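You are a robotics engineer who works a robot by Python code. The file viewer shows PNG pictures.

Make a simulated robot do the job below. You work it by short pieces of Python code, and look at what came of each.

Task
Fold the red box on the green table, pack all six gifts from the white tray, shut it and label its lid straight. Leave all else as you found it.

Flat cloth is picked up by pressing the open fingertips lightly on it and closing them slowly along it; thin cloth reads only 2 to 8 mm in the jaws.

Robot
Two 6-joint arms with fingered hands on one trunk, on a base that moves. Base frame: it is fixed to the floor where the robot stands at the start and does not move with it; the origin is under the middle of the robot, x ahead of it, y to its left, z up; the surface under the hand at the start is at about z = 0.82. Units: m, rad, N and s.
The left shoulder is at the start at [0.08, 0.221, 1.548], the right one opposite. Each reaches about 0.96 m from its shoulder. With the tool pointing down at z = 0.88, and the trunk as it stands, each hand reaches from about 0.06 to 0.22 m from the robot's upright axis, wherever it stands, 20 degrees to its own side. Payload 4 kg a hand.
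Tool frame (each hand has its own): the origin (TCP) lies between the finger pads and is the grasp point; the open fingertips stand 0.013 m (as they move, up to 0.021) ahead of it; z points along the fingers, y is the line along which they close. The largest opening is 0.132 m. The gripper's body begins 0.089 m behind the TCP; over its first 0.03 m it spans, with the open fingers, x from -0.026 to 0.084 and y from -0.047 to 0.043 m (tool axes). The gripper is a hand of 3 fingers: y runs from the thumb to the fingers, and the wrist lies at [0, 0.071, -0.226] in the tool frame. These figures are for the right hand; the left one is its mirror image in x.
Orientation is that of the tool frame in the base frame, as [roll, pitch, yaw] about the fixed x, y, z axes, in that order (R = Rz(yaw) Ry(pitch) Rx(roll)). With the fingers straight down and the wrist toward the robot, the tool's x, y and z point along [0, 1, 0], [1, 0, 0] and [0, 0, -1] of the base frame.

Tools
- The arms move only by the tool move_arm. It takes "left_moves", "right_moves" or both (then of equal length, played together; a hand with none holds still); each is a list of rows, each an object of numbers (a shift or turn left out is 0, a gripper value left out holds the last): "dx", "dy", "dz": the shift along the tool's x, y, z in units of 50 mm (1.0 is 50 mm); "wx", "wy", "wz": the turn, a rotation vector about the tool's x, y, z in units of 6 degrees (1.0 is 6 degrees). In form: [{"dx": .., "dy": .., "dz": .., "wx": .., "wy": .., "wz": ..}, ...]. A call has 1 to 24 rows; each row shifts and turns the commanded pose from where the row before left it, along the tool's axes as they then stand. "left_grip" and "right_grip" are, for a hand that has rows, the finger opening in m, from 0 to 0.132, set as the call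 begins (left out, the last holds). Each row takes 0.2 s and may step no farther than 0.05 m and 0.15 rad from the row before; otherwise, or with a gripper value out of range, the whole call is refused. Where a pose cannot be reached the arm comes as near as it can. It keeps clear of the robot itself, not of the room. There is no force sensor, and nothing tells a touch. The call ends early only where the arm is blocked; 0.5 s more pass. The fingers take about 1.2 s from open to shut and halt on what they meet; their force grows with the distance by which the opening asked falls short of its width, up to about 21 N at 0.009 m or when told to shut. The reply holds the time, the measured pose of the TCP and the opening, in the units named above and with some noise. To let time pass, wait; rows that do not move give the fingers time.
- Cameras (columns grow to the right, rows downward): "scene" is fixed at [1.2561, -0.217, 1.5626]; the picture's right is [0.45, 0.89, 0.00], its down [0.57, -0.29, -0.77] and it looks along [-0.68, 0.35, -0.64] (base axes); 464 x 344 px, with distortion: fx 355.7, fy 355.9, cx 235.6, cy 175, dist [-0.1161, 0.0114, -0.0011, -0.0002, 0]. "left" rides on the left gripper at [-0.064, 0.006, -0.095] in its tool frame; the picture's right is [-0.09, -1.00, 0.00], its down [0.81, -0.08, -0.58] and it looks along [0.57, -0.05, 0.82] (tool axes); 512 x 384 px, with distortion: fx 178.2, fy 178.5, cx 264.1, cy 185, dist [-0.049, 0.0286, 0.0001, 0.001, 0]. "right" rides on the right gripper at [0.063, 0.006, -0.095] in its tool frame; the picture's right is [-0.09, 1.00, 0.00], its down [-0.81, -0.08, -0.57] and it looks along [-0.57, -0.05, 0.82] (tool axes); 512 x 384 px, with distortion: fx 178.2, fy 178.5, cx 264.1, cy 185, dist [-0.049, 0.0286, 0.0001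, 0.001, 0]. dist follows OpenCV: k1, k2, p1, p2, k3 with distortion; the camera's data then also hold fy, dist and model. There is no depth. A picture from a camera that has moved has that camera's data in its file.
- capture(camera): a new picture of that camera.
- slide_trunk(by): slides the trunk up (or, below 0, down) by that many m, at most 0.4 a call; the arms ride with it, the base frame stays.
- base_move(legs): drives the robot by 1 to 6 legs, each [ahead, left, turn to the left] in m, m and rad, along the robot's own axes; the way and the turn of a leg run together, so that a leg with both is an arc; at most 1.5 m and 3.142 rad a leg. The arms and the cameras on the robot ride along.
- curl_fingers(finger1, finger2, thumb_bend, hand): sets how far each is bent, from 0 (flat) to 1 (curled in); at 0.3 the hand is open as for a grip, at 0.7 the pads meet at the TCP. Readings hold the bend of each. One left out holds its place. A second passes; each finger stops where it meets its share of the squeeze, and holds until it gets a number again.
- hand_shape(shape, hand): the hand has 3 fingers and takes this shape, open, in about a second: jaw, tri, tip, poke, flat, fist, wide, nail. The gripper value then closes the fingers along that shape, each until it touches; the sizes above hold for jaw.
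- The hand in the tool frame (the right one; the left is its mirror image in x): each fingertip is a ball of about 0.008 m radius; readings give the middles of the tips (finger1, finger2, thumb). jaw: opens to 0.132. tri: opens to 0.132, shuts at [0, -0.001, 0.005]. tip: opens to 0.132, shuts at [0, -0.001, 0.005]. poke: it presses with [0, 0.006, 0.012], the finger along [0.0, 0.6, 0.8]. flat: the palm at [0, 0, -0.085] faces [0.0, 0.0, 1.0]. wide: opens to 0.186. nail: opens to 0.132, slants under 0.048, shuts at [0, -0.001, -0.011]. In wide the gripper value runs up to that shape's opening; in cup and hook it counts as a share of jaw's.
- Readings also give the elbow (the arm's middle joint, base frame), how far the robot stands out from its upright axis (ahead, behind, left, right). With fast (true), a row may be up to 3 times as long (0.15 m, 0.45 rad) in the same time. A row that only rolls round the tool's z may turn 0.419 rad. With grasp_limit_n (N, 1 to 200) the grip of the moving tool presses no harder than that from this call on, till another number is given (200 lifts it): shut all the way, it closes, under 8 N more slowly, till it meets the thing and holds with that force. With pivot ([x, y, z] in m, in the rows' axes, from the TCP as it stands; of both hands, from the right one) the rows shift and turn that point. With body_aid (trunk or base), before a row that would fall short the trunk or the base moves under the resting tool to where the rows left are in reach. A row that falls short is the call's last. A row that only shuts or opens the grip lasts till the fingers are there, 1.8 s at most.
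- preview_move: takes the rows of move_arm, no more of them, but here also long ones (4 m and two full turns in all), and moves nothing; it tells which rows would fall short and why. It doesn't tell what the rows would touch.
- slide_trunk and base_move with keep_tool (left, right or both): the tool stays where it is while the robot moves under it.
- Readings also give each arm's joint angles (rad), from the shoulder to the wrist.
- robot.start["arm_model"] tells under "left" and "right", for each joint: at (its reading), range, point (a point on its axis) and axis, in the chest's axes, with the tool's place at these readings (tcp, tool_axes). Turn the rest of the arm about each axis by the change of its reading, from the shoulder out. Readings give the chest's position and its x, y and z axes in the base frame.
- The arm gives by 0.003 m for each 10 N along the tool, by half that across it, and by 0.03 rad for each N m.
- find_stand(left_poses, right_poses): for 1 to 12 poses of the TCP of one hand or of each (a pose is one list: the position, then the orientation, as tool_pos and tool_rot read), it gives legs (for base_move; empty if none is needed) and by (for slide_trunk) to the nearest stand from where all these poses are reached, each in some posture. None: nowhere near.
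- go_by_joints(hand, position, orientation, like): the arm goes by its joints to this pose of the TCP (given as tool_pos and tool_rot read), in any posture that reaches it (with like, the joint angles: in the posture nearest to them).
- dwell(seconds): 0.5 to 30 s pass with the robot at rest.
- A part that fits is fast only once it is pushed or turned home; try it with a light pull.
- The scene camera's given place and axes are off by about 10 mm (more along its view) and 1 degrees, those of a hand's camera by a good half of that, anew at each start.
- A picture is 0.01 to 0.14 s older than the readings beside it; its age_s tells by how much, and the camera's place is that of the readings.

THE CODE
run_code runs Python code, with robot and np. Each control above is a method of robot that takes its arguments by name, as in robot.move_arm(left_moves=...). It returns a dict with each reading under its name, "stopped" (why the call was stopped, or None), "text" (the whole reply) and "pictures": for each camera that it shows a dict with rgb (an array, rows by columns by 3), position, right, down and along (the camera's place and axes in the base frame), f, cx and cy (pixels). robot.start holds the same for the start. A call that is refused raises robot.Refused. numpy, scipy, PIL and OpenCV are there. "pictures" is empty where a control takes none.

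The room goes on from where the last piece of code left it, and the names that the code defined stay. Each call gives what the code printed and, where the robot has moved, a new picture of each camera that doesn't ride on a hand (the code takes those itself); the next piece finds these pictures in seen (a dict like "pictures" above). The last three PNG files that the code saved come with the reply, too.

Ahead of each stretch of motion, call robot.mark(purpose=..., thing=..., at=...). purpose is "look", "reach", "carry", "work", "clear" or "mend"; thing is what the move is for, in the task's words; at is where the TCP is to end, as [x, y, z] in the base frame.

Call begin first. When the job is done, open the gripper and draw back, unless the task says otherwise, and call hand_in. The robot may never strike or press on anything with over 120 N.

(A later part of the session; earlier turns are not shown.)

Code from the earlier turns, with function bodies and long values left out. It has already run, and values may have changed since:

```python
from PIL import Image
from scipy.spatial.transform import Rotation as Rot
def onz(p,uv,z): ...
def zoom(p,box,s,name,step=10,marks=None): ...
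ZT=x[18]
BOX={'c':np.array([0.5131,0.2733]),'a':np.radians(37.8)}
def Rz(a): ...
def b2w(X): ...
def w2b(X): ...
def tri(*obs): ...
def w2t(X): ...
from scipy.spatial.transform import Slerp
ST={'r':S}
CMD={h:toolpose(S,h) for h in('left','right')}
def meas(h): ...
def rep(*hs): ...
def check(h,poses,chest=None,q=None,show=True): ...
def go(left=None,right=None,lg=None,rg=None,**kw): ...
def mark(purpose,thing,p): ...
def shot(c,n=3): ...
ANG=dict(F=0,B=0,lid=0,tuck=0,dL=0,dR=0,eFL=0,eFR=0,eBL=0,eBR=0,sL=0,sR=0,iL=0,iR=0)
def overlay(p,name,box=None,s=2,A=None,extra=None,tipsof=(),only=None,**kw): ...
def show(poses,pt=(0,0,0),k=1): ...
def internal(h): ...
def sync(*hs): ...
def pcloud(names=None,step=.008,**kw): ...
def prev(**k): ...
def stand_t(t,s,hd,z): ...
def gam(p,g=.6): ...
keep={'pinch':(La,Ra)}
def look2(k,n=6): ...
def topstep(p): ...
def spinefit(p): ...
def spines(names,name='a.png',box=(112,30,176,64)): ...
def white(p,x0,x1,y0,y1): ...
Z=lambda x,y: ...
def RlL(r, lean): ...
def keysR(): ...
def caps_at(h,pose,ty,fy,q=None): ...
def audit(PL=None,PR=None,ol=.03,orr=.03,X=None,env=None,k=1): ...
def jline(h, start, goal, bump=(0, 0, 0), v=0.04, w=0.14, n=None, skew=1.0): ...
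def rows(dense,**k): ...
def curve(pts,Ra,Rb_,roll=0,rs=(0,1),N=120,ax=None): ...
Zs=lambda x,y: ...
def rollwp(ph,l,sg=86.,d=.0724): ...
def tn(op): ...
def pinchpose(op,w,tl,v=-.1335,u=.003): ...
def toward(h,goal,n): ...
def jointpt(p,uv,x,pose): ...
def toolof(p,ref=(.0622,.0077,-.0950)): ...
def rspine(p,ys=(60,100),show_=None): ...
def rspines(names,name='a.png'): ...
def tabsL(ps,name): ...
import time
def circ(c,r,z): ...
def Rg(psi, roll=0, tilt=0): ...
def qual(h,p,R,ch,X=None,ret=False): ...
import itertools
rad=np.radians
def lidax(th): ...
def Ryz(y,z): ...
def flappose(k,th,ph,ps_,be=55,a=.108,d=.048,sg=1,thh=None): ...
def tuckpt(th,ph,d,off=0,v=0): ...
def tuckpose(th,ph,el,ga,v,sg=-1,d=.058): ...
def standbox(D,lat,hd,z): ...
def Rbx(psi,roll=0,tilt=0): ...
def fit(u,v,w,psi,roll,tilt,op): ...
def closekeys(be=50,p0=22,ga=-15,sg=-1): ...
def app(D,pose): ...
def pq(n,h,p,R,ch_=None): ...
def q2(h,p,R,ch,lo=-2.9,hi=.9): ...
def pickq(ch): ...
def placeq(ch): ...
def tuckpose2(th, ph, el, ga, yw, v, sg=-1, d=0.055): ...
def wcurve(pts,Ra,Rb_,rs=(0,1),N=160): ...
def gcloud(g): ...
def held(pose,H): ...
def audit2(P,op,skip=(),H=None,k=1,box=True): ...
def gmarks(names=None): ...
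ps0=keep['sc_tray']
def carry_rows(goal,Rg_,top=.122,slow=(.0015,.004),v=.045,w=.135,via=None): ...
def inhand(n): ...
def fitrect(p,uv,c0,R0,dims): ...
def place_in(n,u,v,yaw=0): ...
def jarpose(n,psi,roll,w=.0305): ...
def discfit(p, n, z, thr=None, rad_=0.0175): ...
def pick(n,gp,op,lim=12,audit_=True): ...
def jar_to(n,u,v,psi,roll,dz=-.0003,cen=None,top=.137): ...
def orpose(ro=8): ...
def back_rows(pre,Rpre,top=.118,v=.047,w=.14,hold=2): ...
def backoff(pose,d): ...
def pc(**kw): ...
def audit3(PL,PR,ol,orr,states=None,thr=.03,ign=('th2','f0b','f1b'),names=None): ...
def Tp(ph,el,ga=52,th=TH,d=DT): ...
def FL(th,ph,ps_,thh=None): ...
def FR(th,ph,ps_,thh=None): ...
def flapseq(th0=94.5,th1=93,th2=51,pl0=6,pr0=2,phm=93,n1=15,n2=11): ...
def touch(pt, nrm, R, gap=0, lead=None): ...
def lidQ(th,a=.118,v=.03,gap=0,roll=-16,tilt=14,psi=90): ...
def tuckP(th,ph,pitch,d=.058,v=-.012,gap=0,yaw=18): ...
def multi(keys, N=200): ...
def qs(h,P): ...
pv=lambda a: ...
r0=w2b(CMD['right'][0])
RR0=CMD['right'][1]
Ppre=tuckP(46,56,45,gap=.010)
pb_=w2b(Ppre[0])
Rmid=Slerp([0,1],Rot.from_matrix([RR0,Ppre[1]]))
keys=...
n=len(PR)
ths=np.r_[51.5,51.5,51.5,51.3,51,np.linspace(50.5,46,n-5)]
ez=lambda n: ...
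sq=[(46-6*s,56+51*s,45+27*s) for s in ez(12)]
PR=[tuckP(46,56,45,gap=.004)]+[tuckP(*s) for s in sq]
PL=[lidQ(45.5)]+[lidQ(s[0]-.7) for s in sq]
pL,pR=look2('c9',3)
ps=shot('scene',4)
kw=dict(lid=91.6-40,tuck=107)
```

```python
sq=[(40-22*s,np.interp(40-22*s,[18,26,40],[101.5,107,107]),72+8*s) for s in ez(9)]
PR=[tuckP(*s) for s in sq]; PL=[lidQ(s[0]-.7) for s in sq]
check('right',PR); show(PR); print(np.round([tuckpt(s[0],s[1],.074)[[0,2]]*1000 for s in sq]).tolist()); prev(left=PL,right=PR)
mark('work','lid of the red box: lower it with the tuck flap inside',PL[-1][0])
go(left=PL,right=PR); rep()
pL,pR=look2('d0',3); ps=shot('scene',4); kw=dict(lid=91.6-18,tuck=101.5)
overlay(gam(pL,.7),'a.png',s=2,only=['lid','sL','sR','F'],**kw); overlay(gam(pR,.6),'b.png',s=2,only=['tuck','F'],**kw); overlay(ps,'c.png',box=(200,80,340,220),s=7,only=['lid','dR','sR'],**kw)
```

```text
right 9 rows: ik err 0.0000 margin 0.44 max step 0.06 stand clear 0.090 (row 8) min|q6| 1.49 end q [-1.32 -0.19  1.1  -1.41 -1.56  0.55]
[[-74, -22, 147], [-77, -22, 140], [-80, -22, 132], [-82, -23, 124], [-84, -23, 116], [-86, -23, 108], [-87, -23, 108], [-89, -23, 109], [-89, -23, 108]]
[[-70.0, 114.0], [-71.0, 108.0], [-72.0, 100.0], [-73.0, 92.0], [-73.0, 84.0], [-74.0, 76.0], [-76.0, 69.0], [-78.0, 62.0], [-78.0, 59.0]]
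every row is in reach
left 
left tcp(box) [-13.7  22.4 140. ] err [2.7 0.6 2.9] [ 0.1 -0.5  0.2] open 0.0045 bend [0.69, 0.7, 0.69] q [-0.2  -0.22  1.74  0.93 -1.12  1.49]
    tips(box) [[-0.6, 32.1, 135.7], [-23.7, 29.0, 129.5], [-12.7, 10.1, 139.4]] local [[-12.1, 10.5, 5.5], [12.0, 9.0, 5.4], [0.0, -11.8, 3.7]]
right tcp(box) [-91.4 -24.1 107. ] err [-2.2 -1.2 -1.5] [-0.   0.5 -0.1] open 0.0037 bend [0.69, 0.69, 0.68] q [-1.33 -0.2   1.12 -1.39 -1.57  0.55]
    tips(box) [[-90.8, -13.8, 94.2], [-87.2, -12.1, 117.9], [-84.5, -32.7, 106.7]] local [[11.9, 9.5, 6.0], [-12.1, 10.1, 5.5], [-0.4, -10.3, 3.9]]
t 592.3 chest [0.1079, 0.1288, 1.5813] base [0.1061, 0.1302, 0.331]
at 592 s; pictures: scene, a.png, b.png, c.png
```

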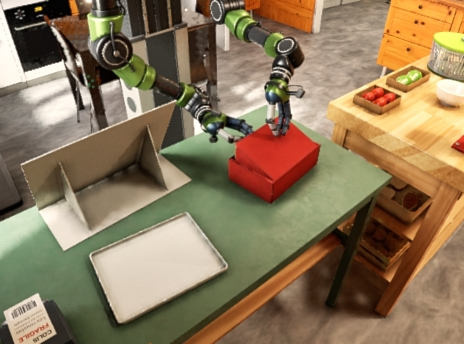

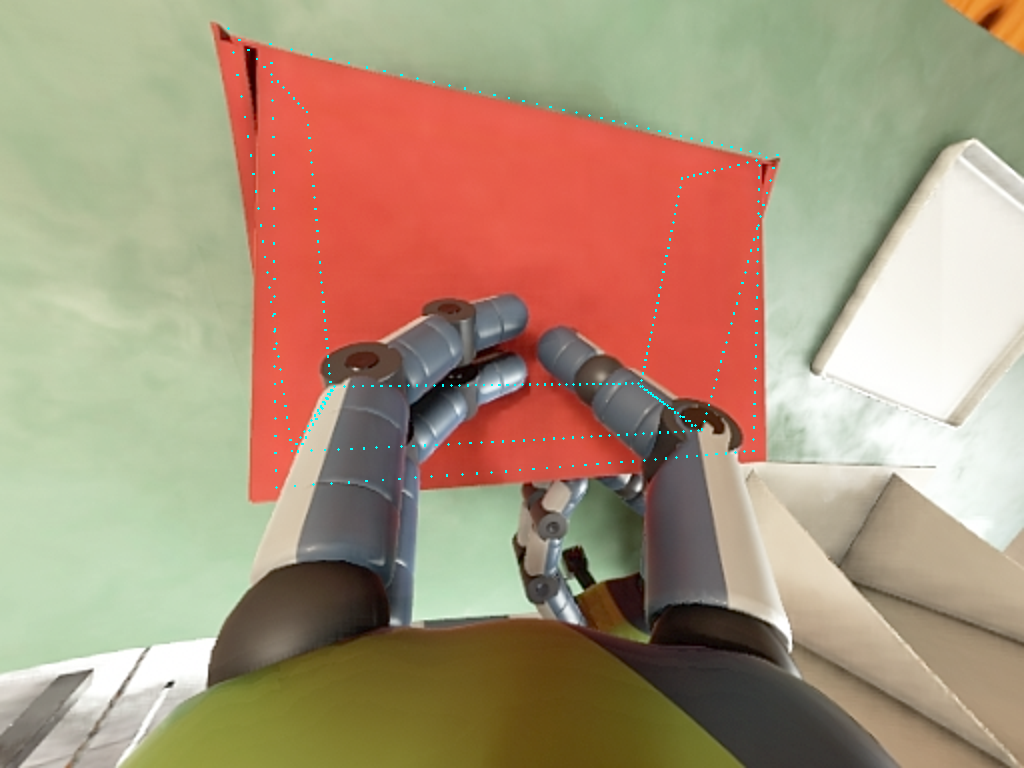

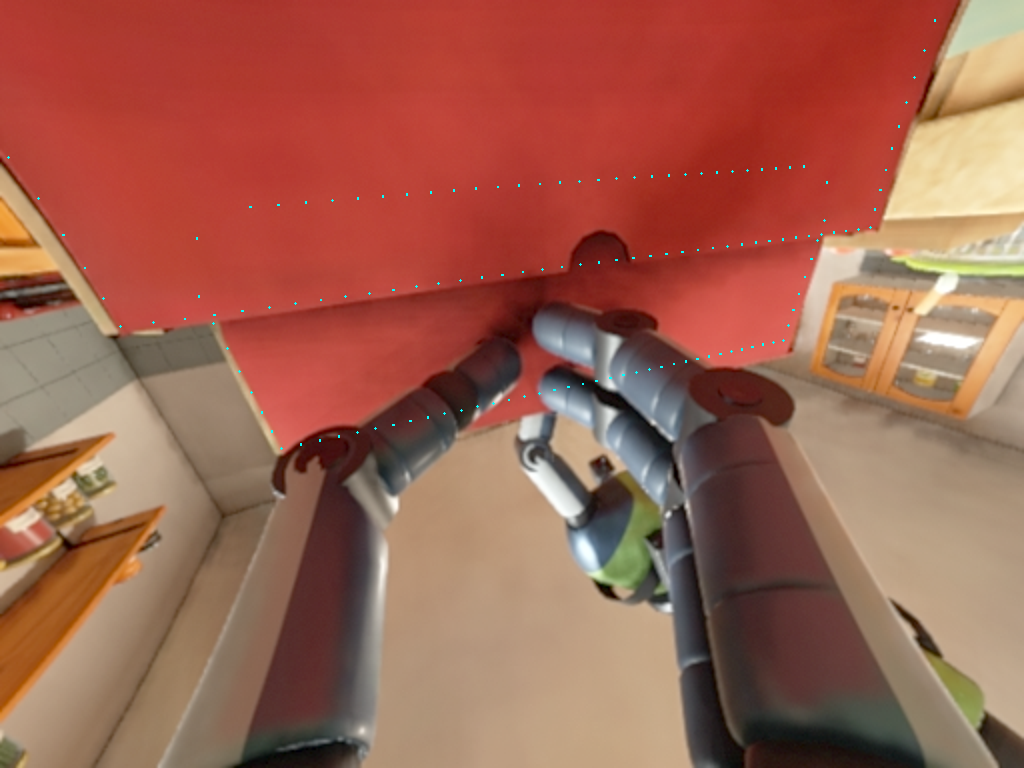

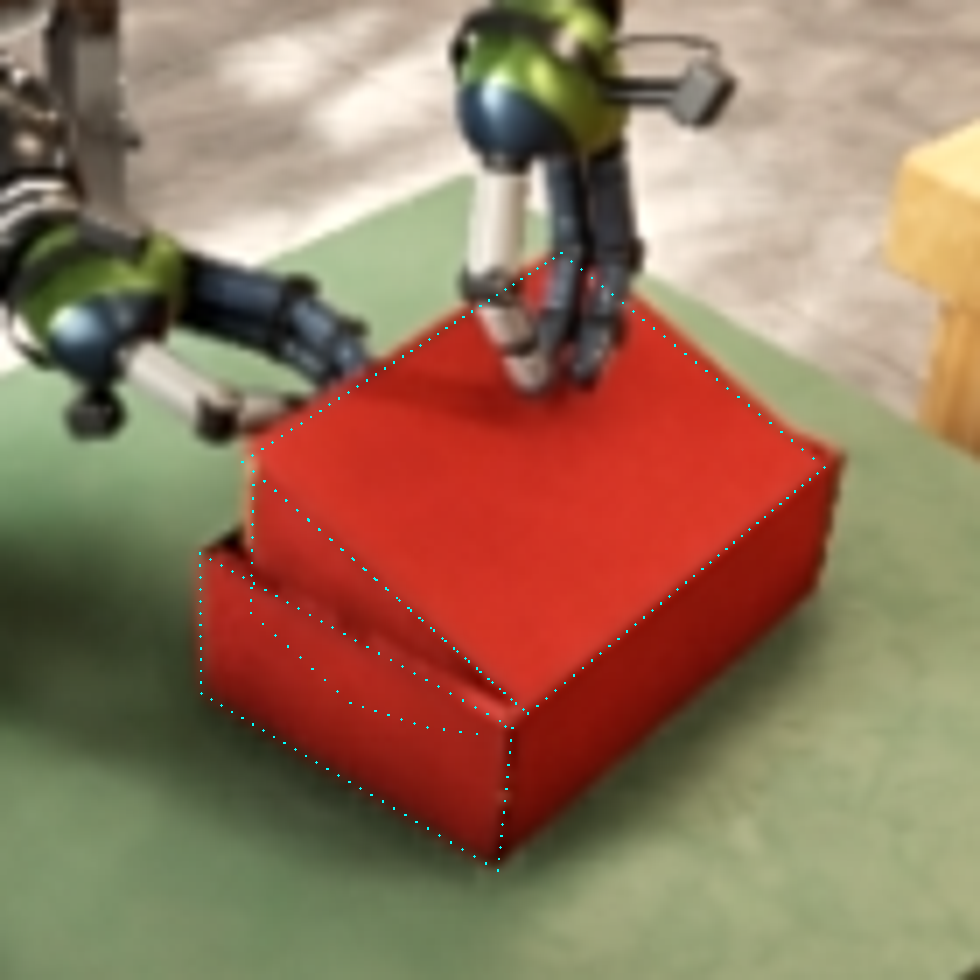

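```python
sq=[17.3-18.6*s for s in ez(7)]; PL=[lidQ(t) for t in sq]
r0=w2b(CMD['right'][0]); PR=rows(curve([r0,r0+[-.022,0,.012],r0+[-.03,0,.05]],CMD['right'][1],pv(10)@CMD['right'][1]),n=7); check('right',PR); prev(left=PL,right=PR)
go(left=PL,right=PR); rep()
pL,pR=look2('d1',4); ps=shot('scene',6); kw=dict(lid=91.6,tuck=87)
overlay(gam(pL,.7),'a.png',s=2,only=['lid','F'],**kw); overlay(gam(pR,.6),'b.png',s=2,only=['lid'],**kw); overlay(ps,'c.png',box=(200,80,340,220),s=7,only=['lid'],**kw)
```

```text
right 7 rows: ik err 0.0000 margin 0.37 max step 0.10 stand clear 0.085 (row 2) min|q6| 1.57 end q [-1.41 -0.35  1.55 -1.22 -1.64  0.23]
every row is in reach
left 
left tcp(box) [-24.1  21.7 100.9] err [ 0.6 -0.   1.2] [-0.  -0.4  0.3] open 0.0041 bend [0.69, 0.68, 0.69] q [-0.21 -0.23  1.63  0.98 -1.04  1.39]
    tips(box) [[-11.0, 31.5, 96.6], [-33.3, 29.9, 89.2], [-23.0, 9.4, 100.3]] local [[-12.1, 10.5, 5.5], [11.5, 10.8, 6.4], [0.0, -11.8, 3.7]]
right tcp(box) [-117.9  -24.5  158.1] err [ 1.3 -1.6 -0.4] [ 0.   0.5 -0.1] open 0.0035 bend [0.69, 0.69, 0.69] q [-1.41 -0.36  1.56 -1.22 -1.65  0.23]
    tips(box) [[-119.5, -14.2, 145.4], [-111.9, -12.5, 168.1], [-111.2, -33.1, 156.6]] local [[11.9, 9.5, 6.0], [-12.1, 10.1, 5.5], [-0.4, -10.3, 3.9]]
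t 594.3 chest [0.1086, 0.1292, 1.5814] base [0.1061, 0.1302, 0.331]
at 594 s; pictures: scene, a.png, b.png, c.png
```

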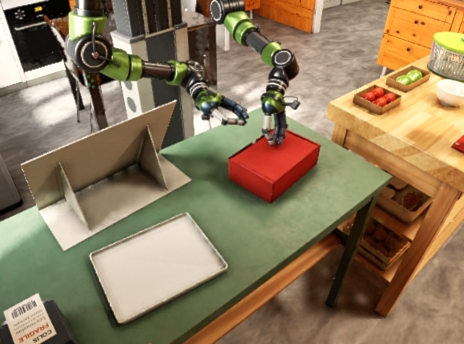

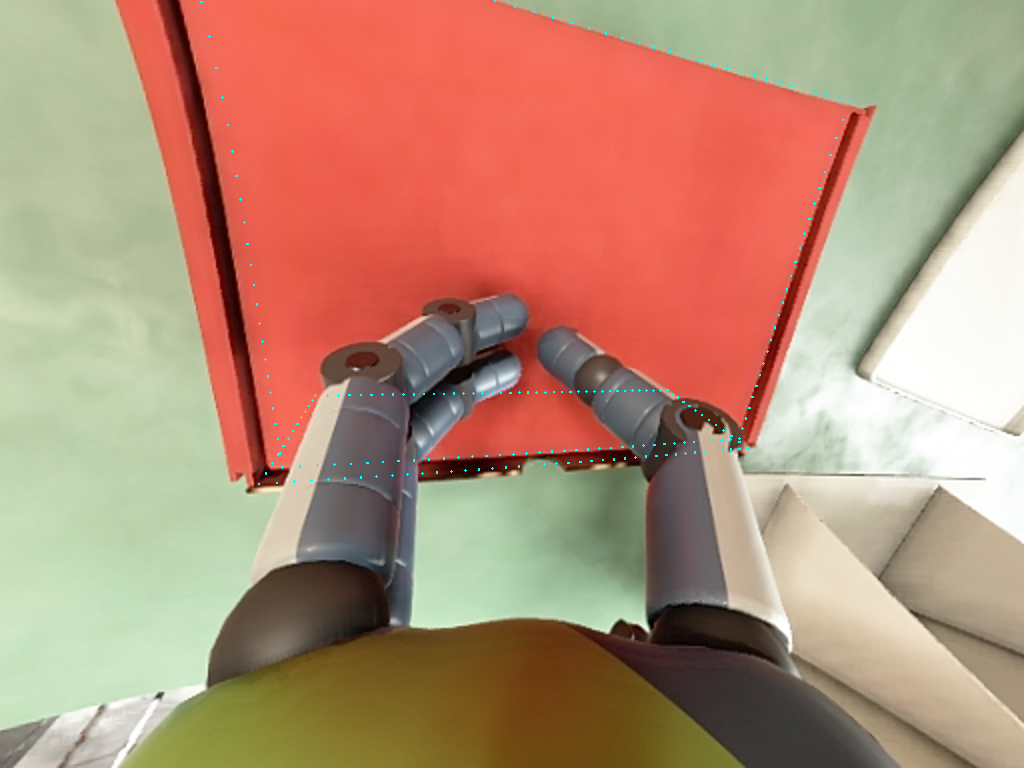

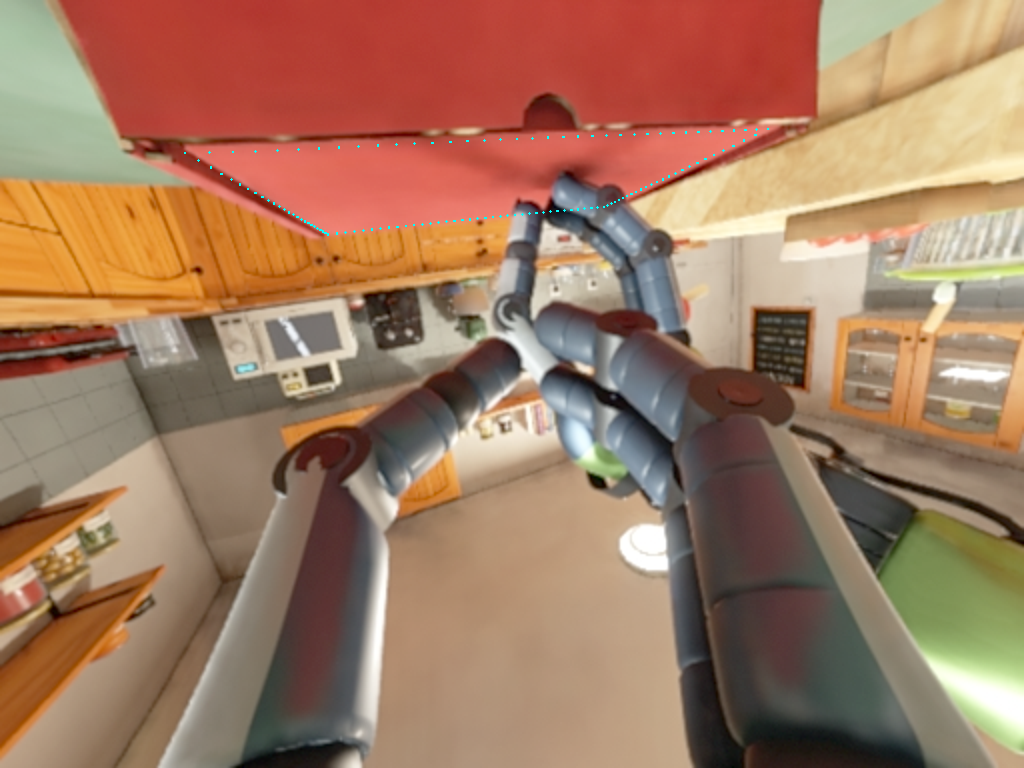

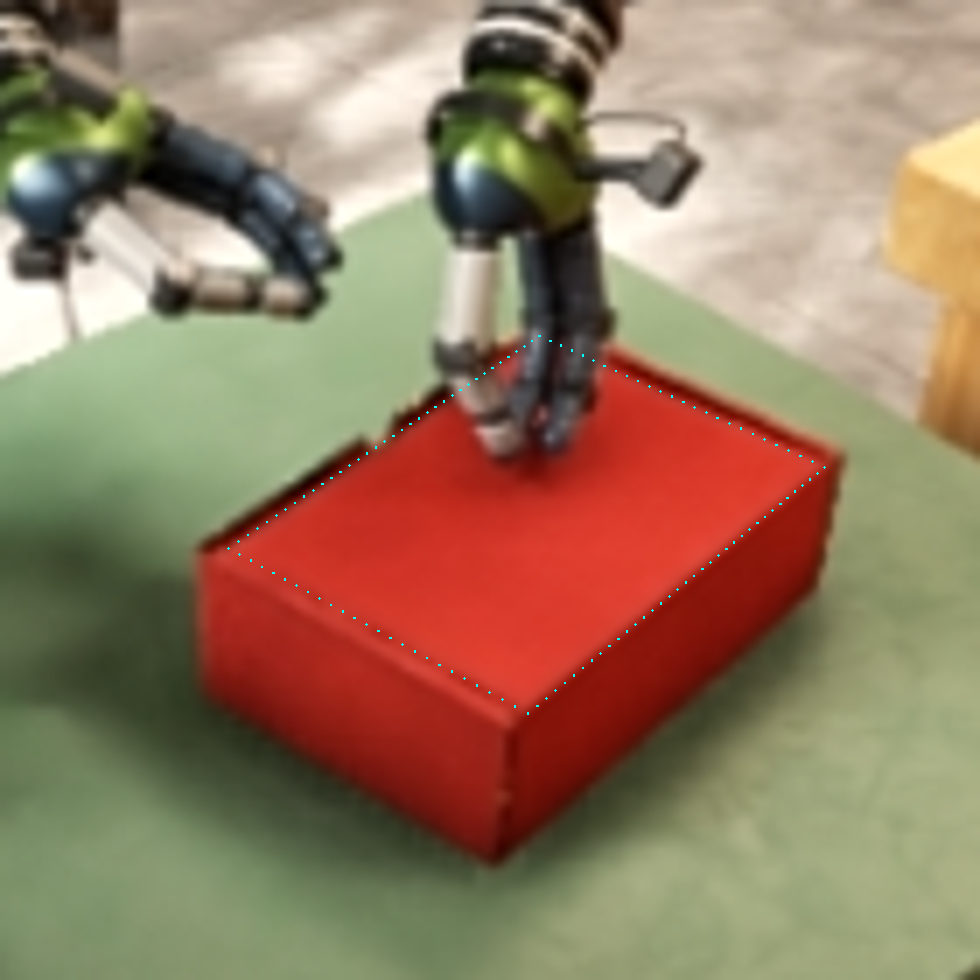

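```python
ims=[]
for k,box in(('g2',(0,170,220,320)),('g3',(0,190,220,340)),('g4',(0,150,220,300))):
    ims.append(np.array(zoom(gam(keep[k][1],.7),box,4,'tmp_.jpg',step=10)))
Image.fromarray(np.vstack(ims[:2])).save('a.png'); Image.fromarray(ims[2]).save('b.png')
zoom(gam(keep['g5'][1],.7),(0,0,512,384),2,'c.png',step=20)
```

```text
at 594 s; pictures: a.png, b.png, c.png
```

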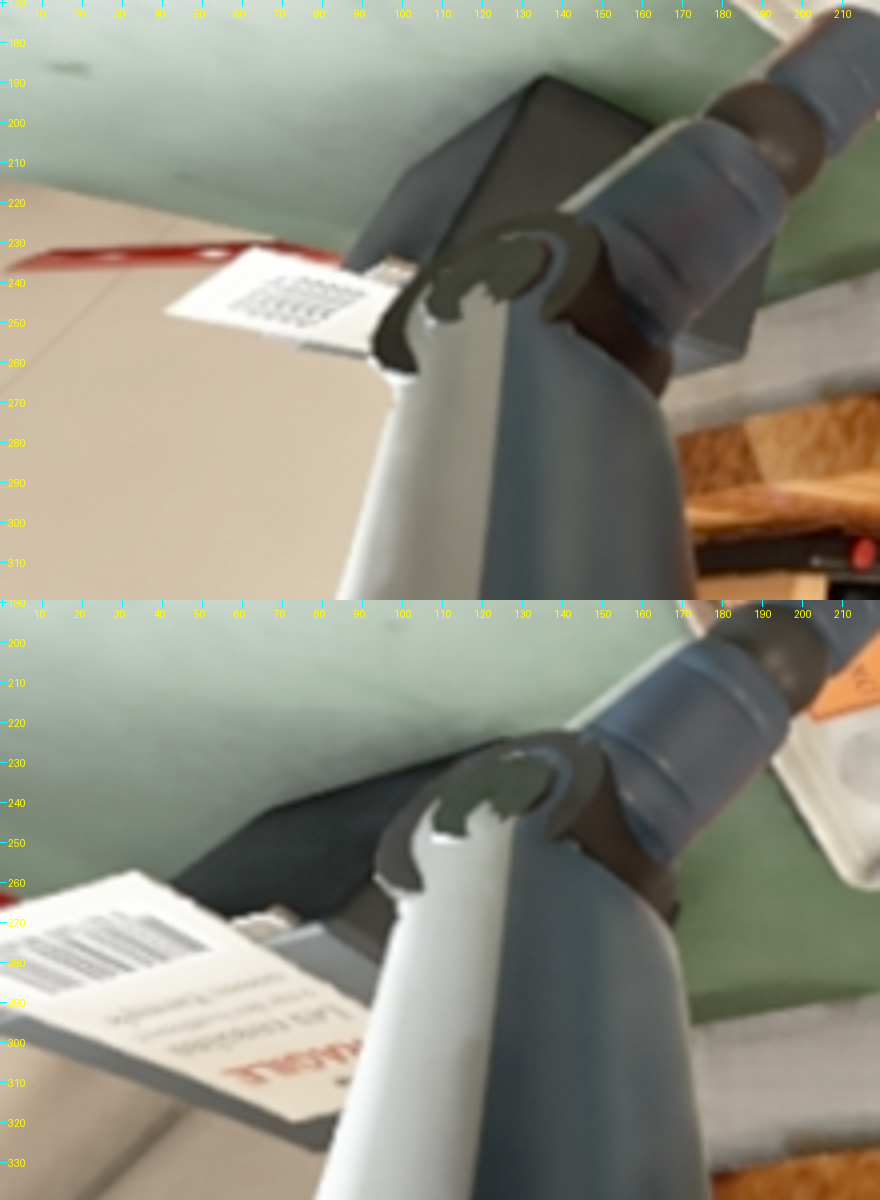

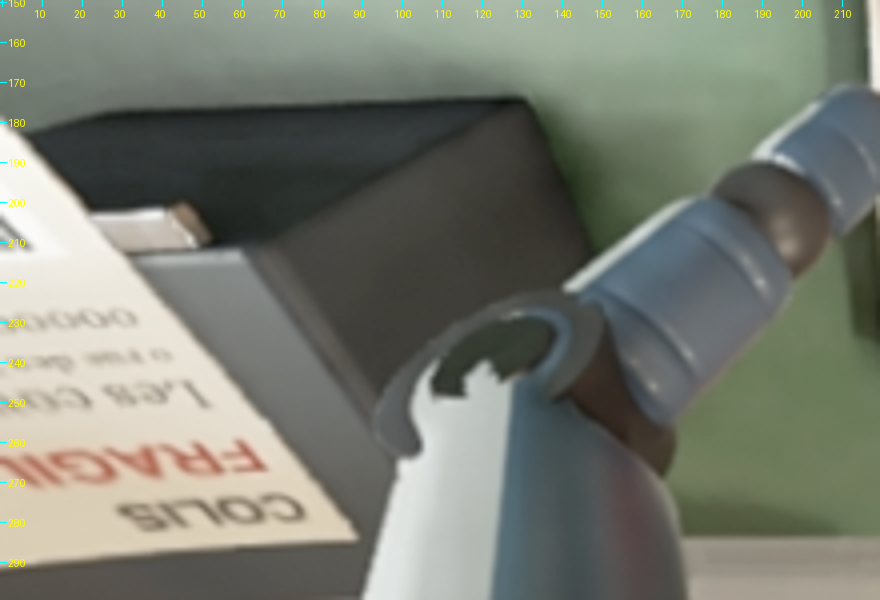

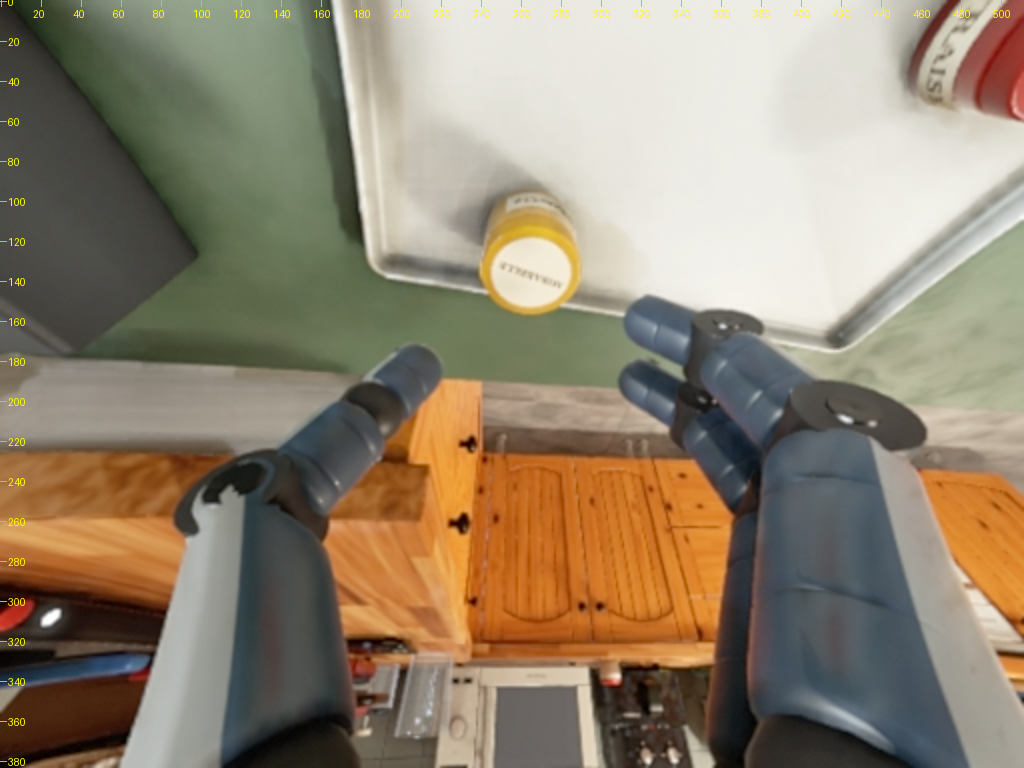

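```python
g2,g3,g4=[keep[k][1] for k in('g2','g3','g4')]
NL,e1=tri((ps0,(37.6,292.3)),(g2,(63.5,231)),(g3,(33,257))); NR,e2=tri((ps0,(3,311)),(g2,(40.3,247.3))); FLc,e3=tri((ps0,(56.6,333.3)),(g4,(88.7,284.3)))
print(np.round([NL,NR,FLc],4),e1,e2,e3); FRc=onz(g3,[(73,320)],FLc[2])[0]; print(np.round(FRc,4))
print('w',np.linalg.norm(NL-NR),'len',np.linalg.norm(FLc-NL),'axis',np.degrees(np.arctan2(*(FLc-NL)[[1,0]])),np.degrees(np.arctan2((NL-NR)[1],(NL-NR)[0]))-90)
ax=(FLc-NL)/np.linalg.norm(FLc-NL)
for nm,a,b in(('printer corner',(52,299.7),(62,211.5)),('bar',(46,299),(45,200))):
    X_,e=tri((ps0,a),(g4,b)); print(nm,np.round(X_,4),e,'along',round((X_-NL)@ax,4))
print('base of printer front',[round((x-NL)@ax,4) for x in onz(g4,[(30,177.5),(130,174)],ZT)])
print(np.round(w2t((NL+NR)/2),4))
zoom(gam(shot('scene',4),.6),(0,0,232,260),4,'a.png',step=20)
zoom(gam(keep['c0'][0],.7),(0,60,300,384),3,'b.png',step=20)
```

```text
[[ 0.7218 -0.4161  0.8947]
 [ 0.739  -0.4906  0.8953]
 [ 0.8363 -0.3892  0.897 ]] 0.0008 0.0004 0.0004
[ 0.8494 -0.4647  0.897 ]
w 0.07648346856734002 len 0.11761446216728809 axis 13.222912882335086 12.965376494330457
printer corner [ 0.7529 -0.3888  0.8938] 0.0005 along 0.0365
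bar [ 0.7454 -0.4004  0.8922] 0.0005 along 0.0265
base of printer front [np.float64(0.0342), np.float64(0.0358)]
[ 0.6108 -0.605   0.895 ]
at 594 s; pictures: a.png, b.png
```

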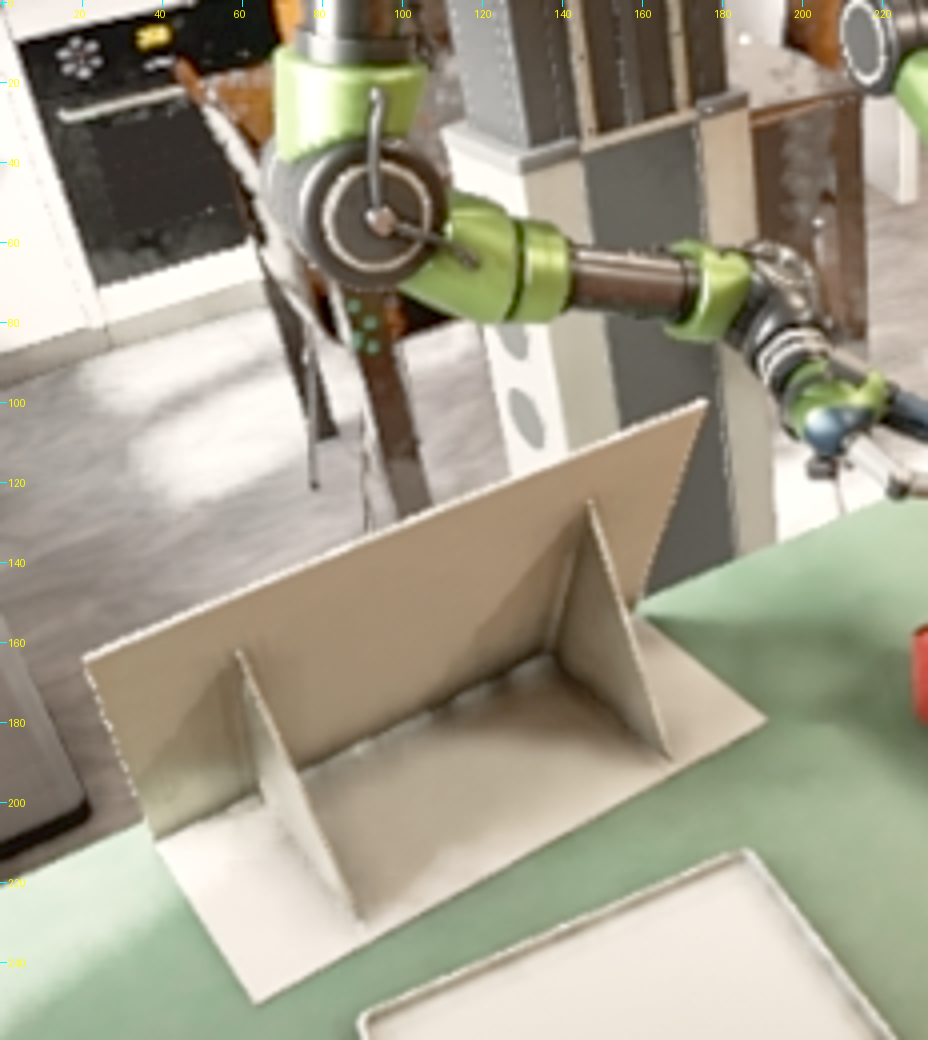

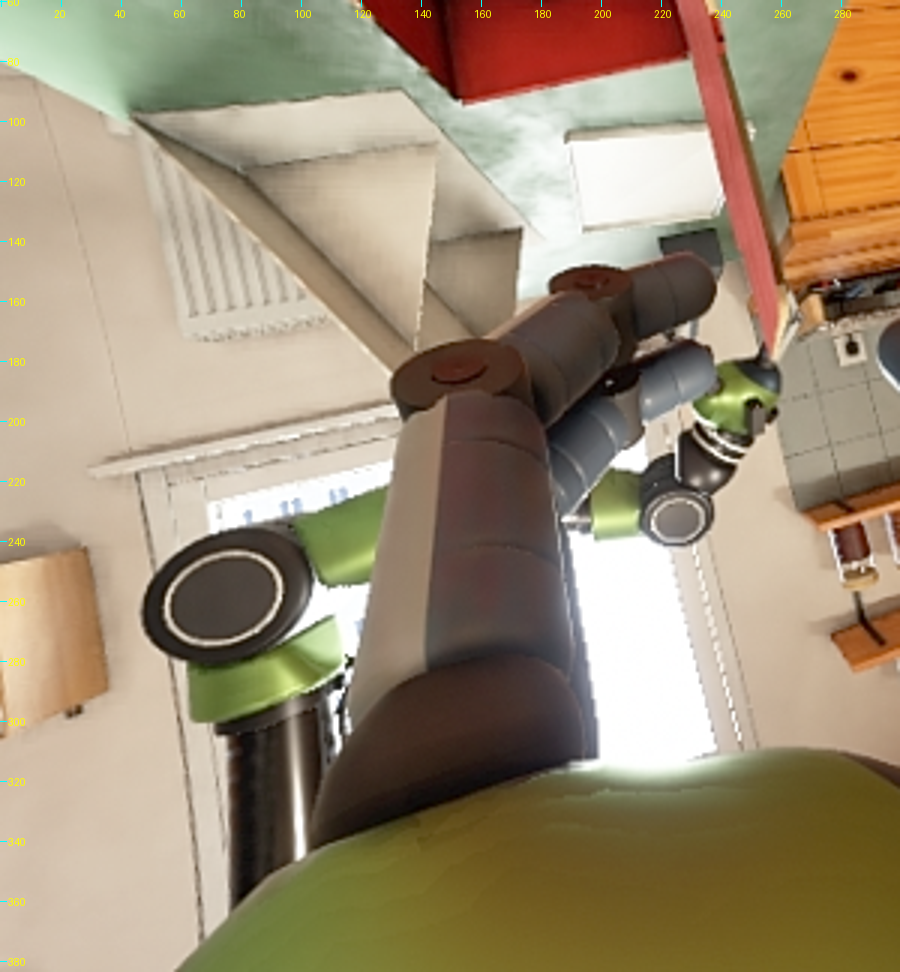

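```python
print('floor things',np.round(w2t(onz(ps0,[(22,203),(0,213),(78,121),(82,109)],0)),2))
ANG.update(lid=92.4,tuck=87.,dL=88.,dR=88.); XB=pcloud(None,.005)
LAX=np.array([np.cos(rad(13.1)),np.sin(rad(13.1)),0]); LN=(NL+NR)/2; LN[2]=.8952
def Rlab(axis,pitch,yaw=0):
    a=Rz(rad(yaw))@axis; up=np.array([0,0,1.]); z=a*np.cos(rad(pitch))-up*np.sin(rad(pitch)); y=a*np.sin(rad(pitch))+up*np.cos(rad(pitch)); return np.c_[np.cross(y,z),y,z]
UAX=Rz(BOX['a'])@[1,0,0]
def labkeys(yaw=0):
    K={}; R=Rlab(LAX,6,yaw); p=LN+LAX*.012-R@[0,0,.0045]
    K['pick']=('right',p,R); K['pre']=('right',p-LAX*.05,R); K['lift']=('right',p-LAX*.02+[0,0,.06],R)
    for nm,pt,w in(('place',24,.126),('place2',36,.105),('above',20,.17)): K[nm]=('right',b2w((-.045,0,w)),Rlab(UAX,pt,yaw))
    for nm,u in(('Lfar',.05),('Lnear',-.045)): K[nm]=('left',b2w((u,0,.1)),Rbx(90,-16,25))
    return K
t0=time.time(); out=[]
for yaw in(0,-15):
    K=labkeys(yaw)
    for st in itertools.product((0,.05,.1),(-.12,-.06,0,.05),(-20,-8,4),(1.42,1.48,1.54)):
        ch=stand_t(*st); w={}
        for n,(h,p,R) in K.items():
            w[n]=round(float(qual(h,p,R,ch)),2)
            if w[n]<0: break
        else: out.append((min(w.values()),yaw,st,w))
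for o in sorted(out,key=lambda x:-x[0])[:20]: print(o)
print(time.time()-t0)
```

```text
floor things [[-0.87 -0.55  0.  ]
 [-0.87 -0.69  0.  ]
 [-1.59  0.11  0.  ]
 [-1.76  0.21  0.  ]]
(0.31, 0, (0, -0.12, 4, 1.54), {'pick': 0.31, 'pre': 0.51, 'lift': 0.49, 'place': 0.51, 'place2': 0.38, 'above': 0.74, 'Lfar': 0.53, 'Lnear': 0.41})
(0.29, 0, (0, -0.06, 4, 1.54), {'pick': 0.29, 'pre': 0.49, 'lift': 0.48, 'place': 0.85, 'place2': 0.77, 'above': 0.83, 'Lfar': 0.6, 'Lnear': 0.52})
(0.28, 0, (0.05, -0.06, -8, 1.54), {'pick': 0.28, 'pre': 0.49, 'lift': 0.49, 'place': 0.71, 'place2': 0.71, 'above': 0.69, 'Lfar': 0.45, 'Lnear': 0.37})
(0.27, 0, (0, -0.06, -8, 1.48), {'pick': 0.27, 'pre': 0.46, 'lift': 0.46, 'place': 0.79, 'place2': 0.67, 'above': 0.73, 'Lfar': 0.44, 'Lnear': 0.36})
(0.26, 0, (0, -0.12, 4, 1.48), {'pick': 0.26, 'pre': 0.44, 'lift': 0.45, 'place': 0.78, 'place2': 0.68, 'above': 0.71, 'Lfar': 0.43, 'Lnear': 0.33})
(0.25, 0, (0, -0.06, -20, 1.48), {'pick': 0.35, 'pre': 0.5, 'lift': 0.44, 'place': 0.64, 'place2': 0.54, 'above': 0.63, 'Lfar': 0.34, 'Lnear': 0.25})
(0.25, 0, (0, 0, -20, 1.42), {'pick': 0.25, 'pre': 0.43, 'lift': 0.44, 'place': 0.65, 'place2': 0.5, 'above': 0.6, 'Lfar': 0.38, 'Lnear': 0.32})
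(0.24, 0, (0, -0.12, -8, 1.48), {'pick': 0.35, 'pre': 0.47, 'lift': 0.42, 'place': 0.57, 'place2': 0.41, 'above': 0.71, 'Lfar': 0.35, 'Lnear': 0.24})
(0.24, 0, (0, 0, -8, 1.48), {'pick': 0.24, 'pre': 0.44, 'lift': 0.45, 'place': 0.75, 'place2': 0.6, 'above': 0.7, 'Lfar': 0.54, 'Lnear': 0.5})
(0.23, 0, (0.05, -0.12, 4, 1.54), {'pick': 0.23, 'pre': 0.45, 'lift': 0.47, 'place': 0.68, 'place2': 0.61, 'above': 0.78, 'Lfar': 0.45, 'Lnear': 0.34})
(0.23, 0, (0.05, 0, -20, 1.48), {'pick': 0.23, 'pre': 0.44, 'lift': 0.45, 'place': 0.64, 'place2': 0.6, 'above': 0.63, 'Lfar': 0.4, 'Lnear': 0.33})
(0.2, 0, (0, -0.06, -8, 1.42), {'pick': 0.2, 'pre': 0.41, 'lift': 0.42, 'place': 0.62, 'place2': 0.49, 'above': 0.57, 'Lfar': 0.37, 'Lnear': 0.29})
(0.2, 0, (0.05, -0.12, -8, 1.54), {'pick': 0.32, 'pre': 0.52, 'lift': 0.48, 'place': 0.4, 'place2': 0.2, 'above': 0.63, 'Lfar': 0.35, 'Lnear': 0.24})
(0.2, 0, (0.1, 0, -8, 1.54), {'pick': 0.2, 'pre': 0.38, 'lift': 0.36, 'place': 0.68, 'place2': 0.68, 'above': 0.66, 'Lfar': 0.53, 'Lnear': 0.43})
(0.19, 0, (0.05, -0.06, -8, 1.48), {'pick': 0.19, 'pre': 0.39, 'lift': 0.41, 'place': 0.71, 'place2': 0.6, 'above': 0.66, 'Lfar': 0.38, 'Lnear': 0.3})
(0.18, 0, (0, -0.06, -20, 1.42), {'pick': 0.29, 'pre': 0.45, 'lift': 0.41, 'place': 0.64, 'place2': 0.58, 'above': 0.63, 'Lfar': 0.27, 'Lnear': 0.18})
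(0.18, 0, (0, -0.06, 4, 1.48), {'pick': 0.18, 'pre': 0.39, 'lift': 0.4, 'place': 0.72, 'place2': 0.59, 'above': 0.66, 'Lfar': 0.52, 'Lnear': 0.44})
(0.18, 0, (0.05, -0.12, 4, 1.48), {'pick': 0.18, 'pre': 0.37, 'lift': 0.39, 'place': 0.7, 'place2': 0.61, 'above': 0.64, 'Lfar': 0.36, 'Lnear': 0.27})
(0.18, 0, (0.05, -0.06, 4, 1.54), {'pick': 0.18, 'pre': 0.41, 'lift': 0.41, 'place': 0.83, 'place2': 0.72, 'above': 0.76, 'Lfar': 0.54, 'Lnear': 0.46})
(0.18, 0, (0.1, -0.06, -8, 1.54), {'pick': 0.18, 'pre': 0.41, 'lift': 0.42, 'place': 0.62, 'place2': 0.68, 'above': 0.6, 'Lfar': 0.39, 'Lnear': 0.29})
5.177891254425049
at 594 s; pictures: none, as the robot has not moved
```

```python
ps=shot('scene',4); pL,pR=look2('shut0')
Image.fromarray(ps['rgb']).resize((1392,1032),Image.BICUBIC).save('a.png')
Image.fromarray(pL['rgb']).resize((1024,768),Image.BICUBIC).save('b.png')
Image.fromarray(pR['rgb']).resize((1024,768),Image.BICUBIC).save('c.png')
rep()
```

```text
left tcp(box) [-24.1  21.7 100.9] err [ 0.6 -0.   1.2] [-0.  -0.4  0.3] open 0.0041 bend [0.69, 0.68, 0.69] q [-0.21 -0.23  1.63  0.98 -1.04  1.39]
    tips(box) [[-11.0, 31.5, 96.6], [-33.3, 29.9, 89.2], [-23.0, 9.4, 100.3]] local [[-12.1, 10.5, 5.5], [11.5, 10.8, 6.4], [0.0, -11.8, 3.7]]
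right tcp(box) [-117.9  -24.5  158.1] err [ 1.3 -1.6 -0.4] [ 0.   0.5 -0.1] open 0.0035 bend [0.69, 0.69, 0.69] q [-1.41 -0.36  1.56 -1.22 -1.65  0.23]
    tips(box) [[-119.5, -14.2, 145.4], [-111.9, -12.5, 168.1], [-111.2, -33.1, 156.6]] local [[11.9, 9.5, 6.0], [-12.1, 10.1, 5.5], [-0.4, -10.3, 3.9]]
t 594.3 chest [0.1086, 0.1292, 1.5814] base [0.1061, 0.1302, 0.331]
at 594 s; pictures: a.png, b.png, c.png
```

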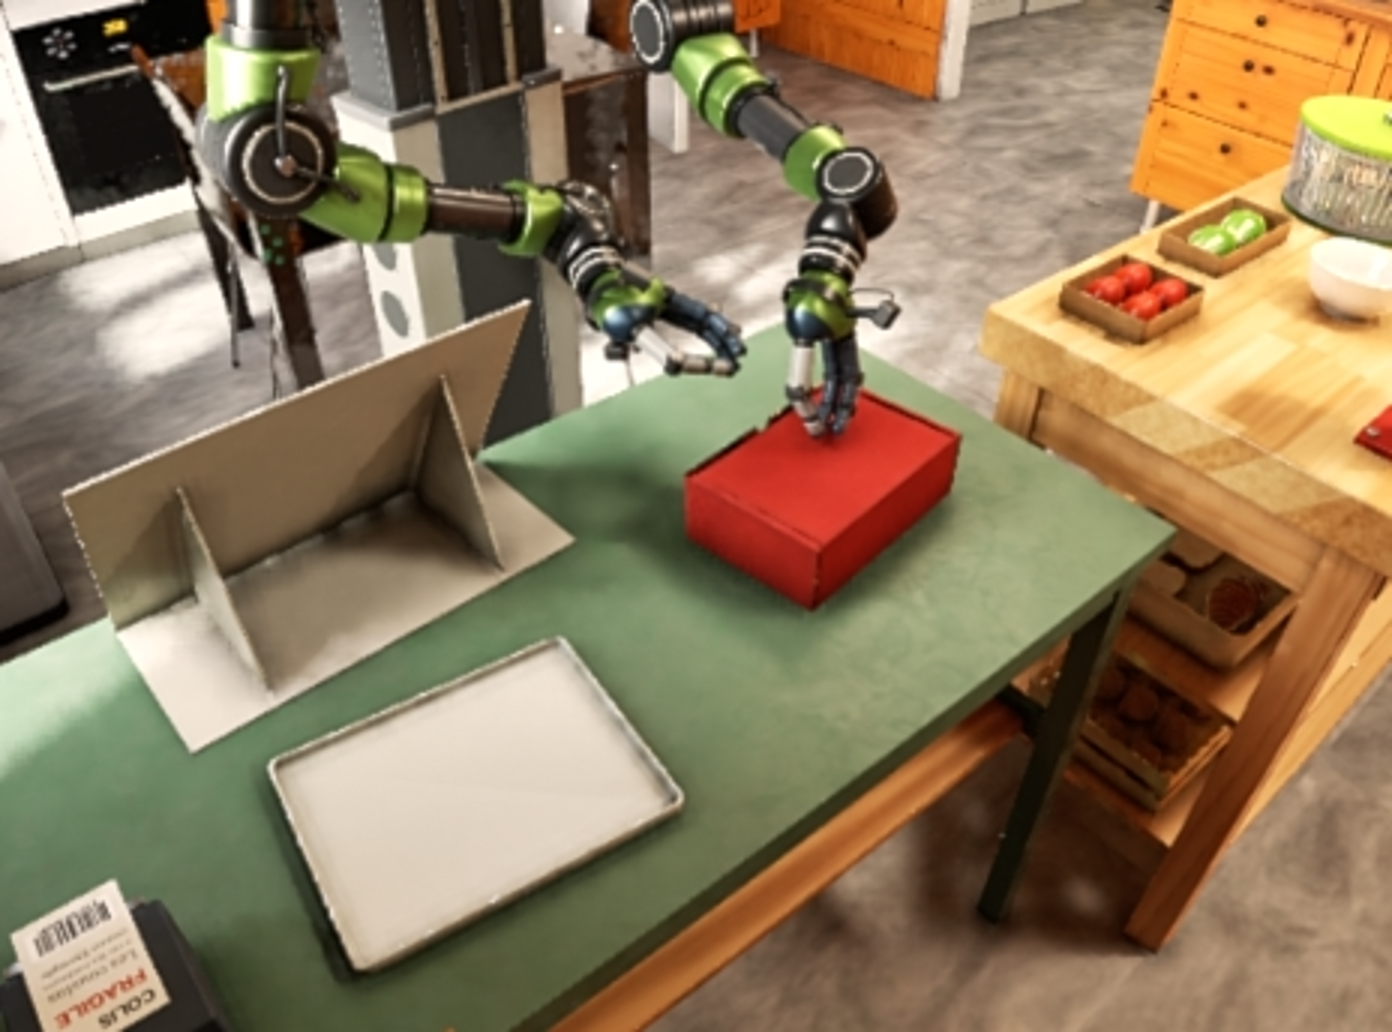

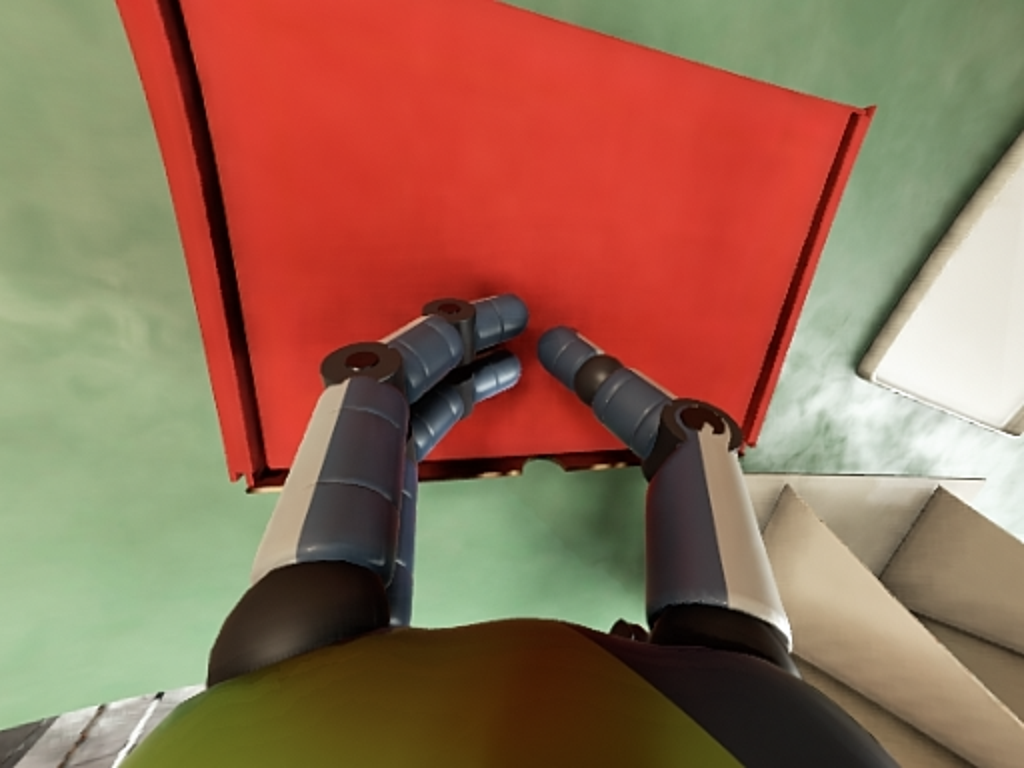

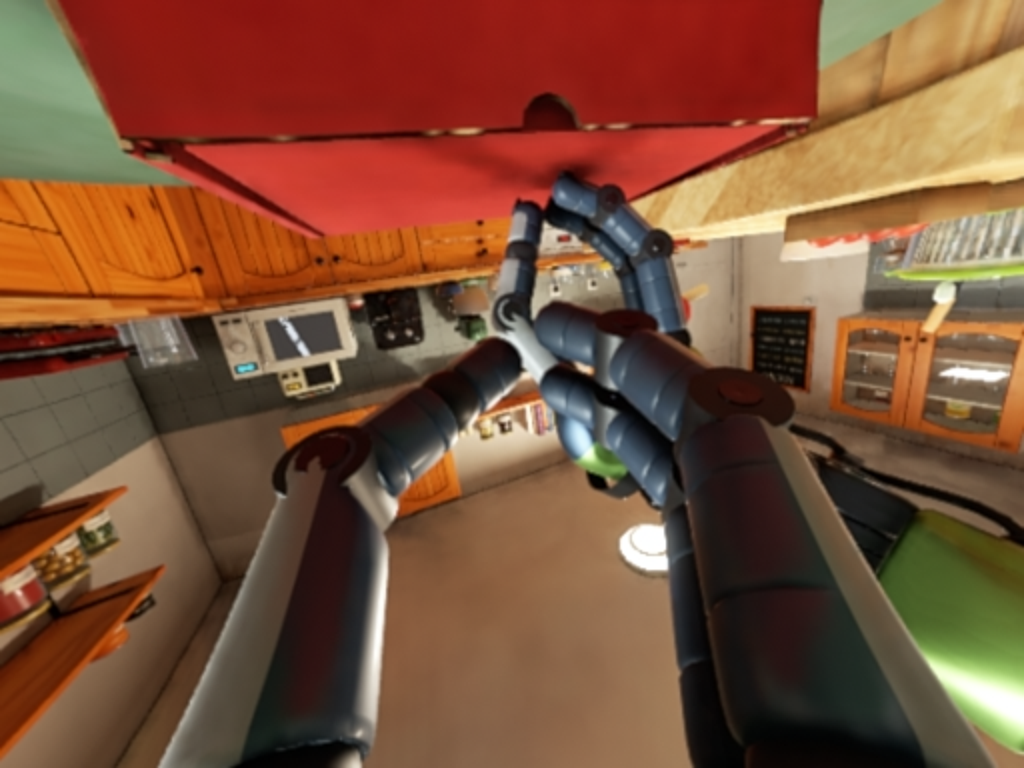

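```python
K=labkeys()
for st in [(0,-.06,4,1.54),(0,-.06,4,1.581),(.05,-.06,-8,1.54),(.05,-.06,-8,1.581),(.03,-.08,-4,1.581),(.03,-.1,0,1.581),(0,-.1,6,1.581),(.05,-.1,-4,1.581)]:
    c=stand_t(*st); print(st,{k:round(float(qual(*v,c)),2) for k,v in K.items()})
c=stand_t(0,-.06,4,1.54)
for k,v in K.items(): pq(k,*v,c)
print(np.round(w2t(meas('right')[0]),3),np.round(w2t(meas('left')[0]),3))
print({k:v for k,v in ST['r'].items() if 'stand' in k or 'out' in k or 'elbow' in k})
```

```text
(0, -0.06, 4, 1.54) {'pick': 0.29, 'pre': 0.49, 'lift': 0.48, 'place': 0.85, 'place2': 0.77, 'above': 0.83, 'Lfar': 0.6, 'Lnear': 0.52}
(0, -0.06, 4, 1.581) {'pick': -1.0, 'pre': -1.0, 'lift': 0.51, 'place': 0.63, 'place2': 0.53, 'above': 0.84, 'Lfar': 0.38, 'Lnear': 0.57}
(0.05, -0.06, -8, 1.54) {'pick': 0.28, 'pre': 0.49, 'lift': 0.49, 'place': 0.71, 'place2': 0.71, 'above': 0.69, 'Lfar': 0.45, 'Lnear': 0.37}
(0.05, -0.06, -8, 1.581) {'pick': -1.0, 'pre': 0.22, 'lift': 0.51, 'place': 0.55, 'place2': 0.44, 'above': 0.69, 'Lfar': 0.51, 'Lnear': 0.42}
(0.03, -0.08, -4, 1.581) {'pick': -1.0, 'pre': 0.33, 'lift': 0.53, 'place': 0.41, 'place2': 0.25, 'above': 0.68, 'Lfar': 0.53, 'Lnear': 0.44}
(0.03, -0.1, 0, 1.581) {'pick': 0.17, 'pre': 0.5, 'lift': 0.53, 'place': 0.36, 'place2': 0.15, 'above': 0.65, 'Lfar': 0.54, 'Lnear': 0.43}
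(0, -0.1, 6, 1.581) {'pick': -1.0, 'pre': 0.42, 'lift': 0.53, 'place': 0.41, 'place2': 0.24, 'above': 0.68, 'Lfar': -1.0, 'Lnear': 0.51}
(0.05, -0.1, -4, 1.581) {'pick': 0.27, 'pre': 0.53, 'lift': 0.52, 'place': 0.33, 'place2': 0.07, 'above': 0.63, 'Lfar': 0.48, 'Lnear': 0.37}
pick                   [ 0.89  0.43  0.53  1.01 -0.65 -1.57] elb 0.396 stand 0.039
pre                    [ 0.98  0.28  0.78  0.92 -0.77 -1.51] elb 0.342 stand 0.059
lift                   [ 0.93  0.23  1.06  0.75 -0.88 -1.24] elb 0.324 stand 0.058
place                  [-0.93  0.34  1.05 -0.38 -1.11  0.97] elb 0.254 stand 0.112
place2                 [-0.88  0.42  0.97 -0.18 -1.22  0.84] elb 0.276 stand 0.104
above                  [-0.95  0.3   1.21 -0.42 -1.18  0.96] elb 0.243 stand 0.124
Lfar                   [ 0.25  0.42  0.89  1.19 -1.41  1.07] elb 0.380 stand 0.261
Lnear                  [ 0.29  0.11  1.32  1.17 -1.49  1.17] elb 0.278 stand 0.244
[0.468 0.131 0.977] [0.553 0.191 0.92 ]
{'left_elbow': [0.0627, 0.3587, 1.2087], 'right_elbow': [0.2733, -0.1529, 1.2174], "left joints allow a turn about the tool's z of": [4.887, -0.873], "right joints allow a turn about the tool's z of": [2.618, -2.269], 'stands out': [0.477, 0.29, 0.306, 0.39]}
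at 594 s; pictures: none, as the robot has not moved
```

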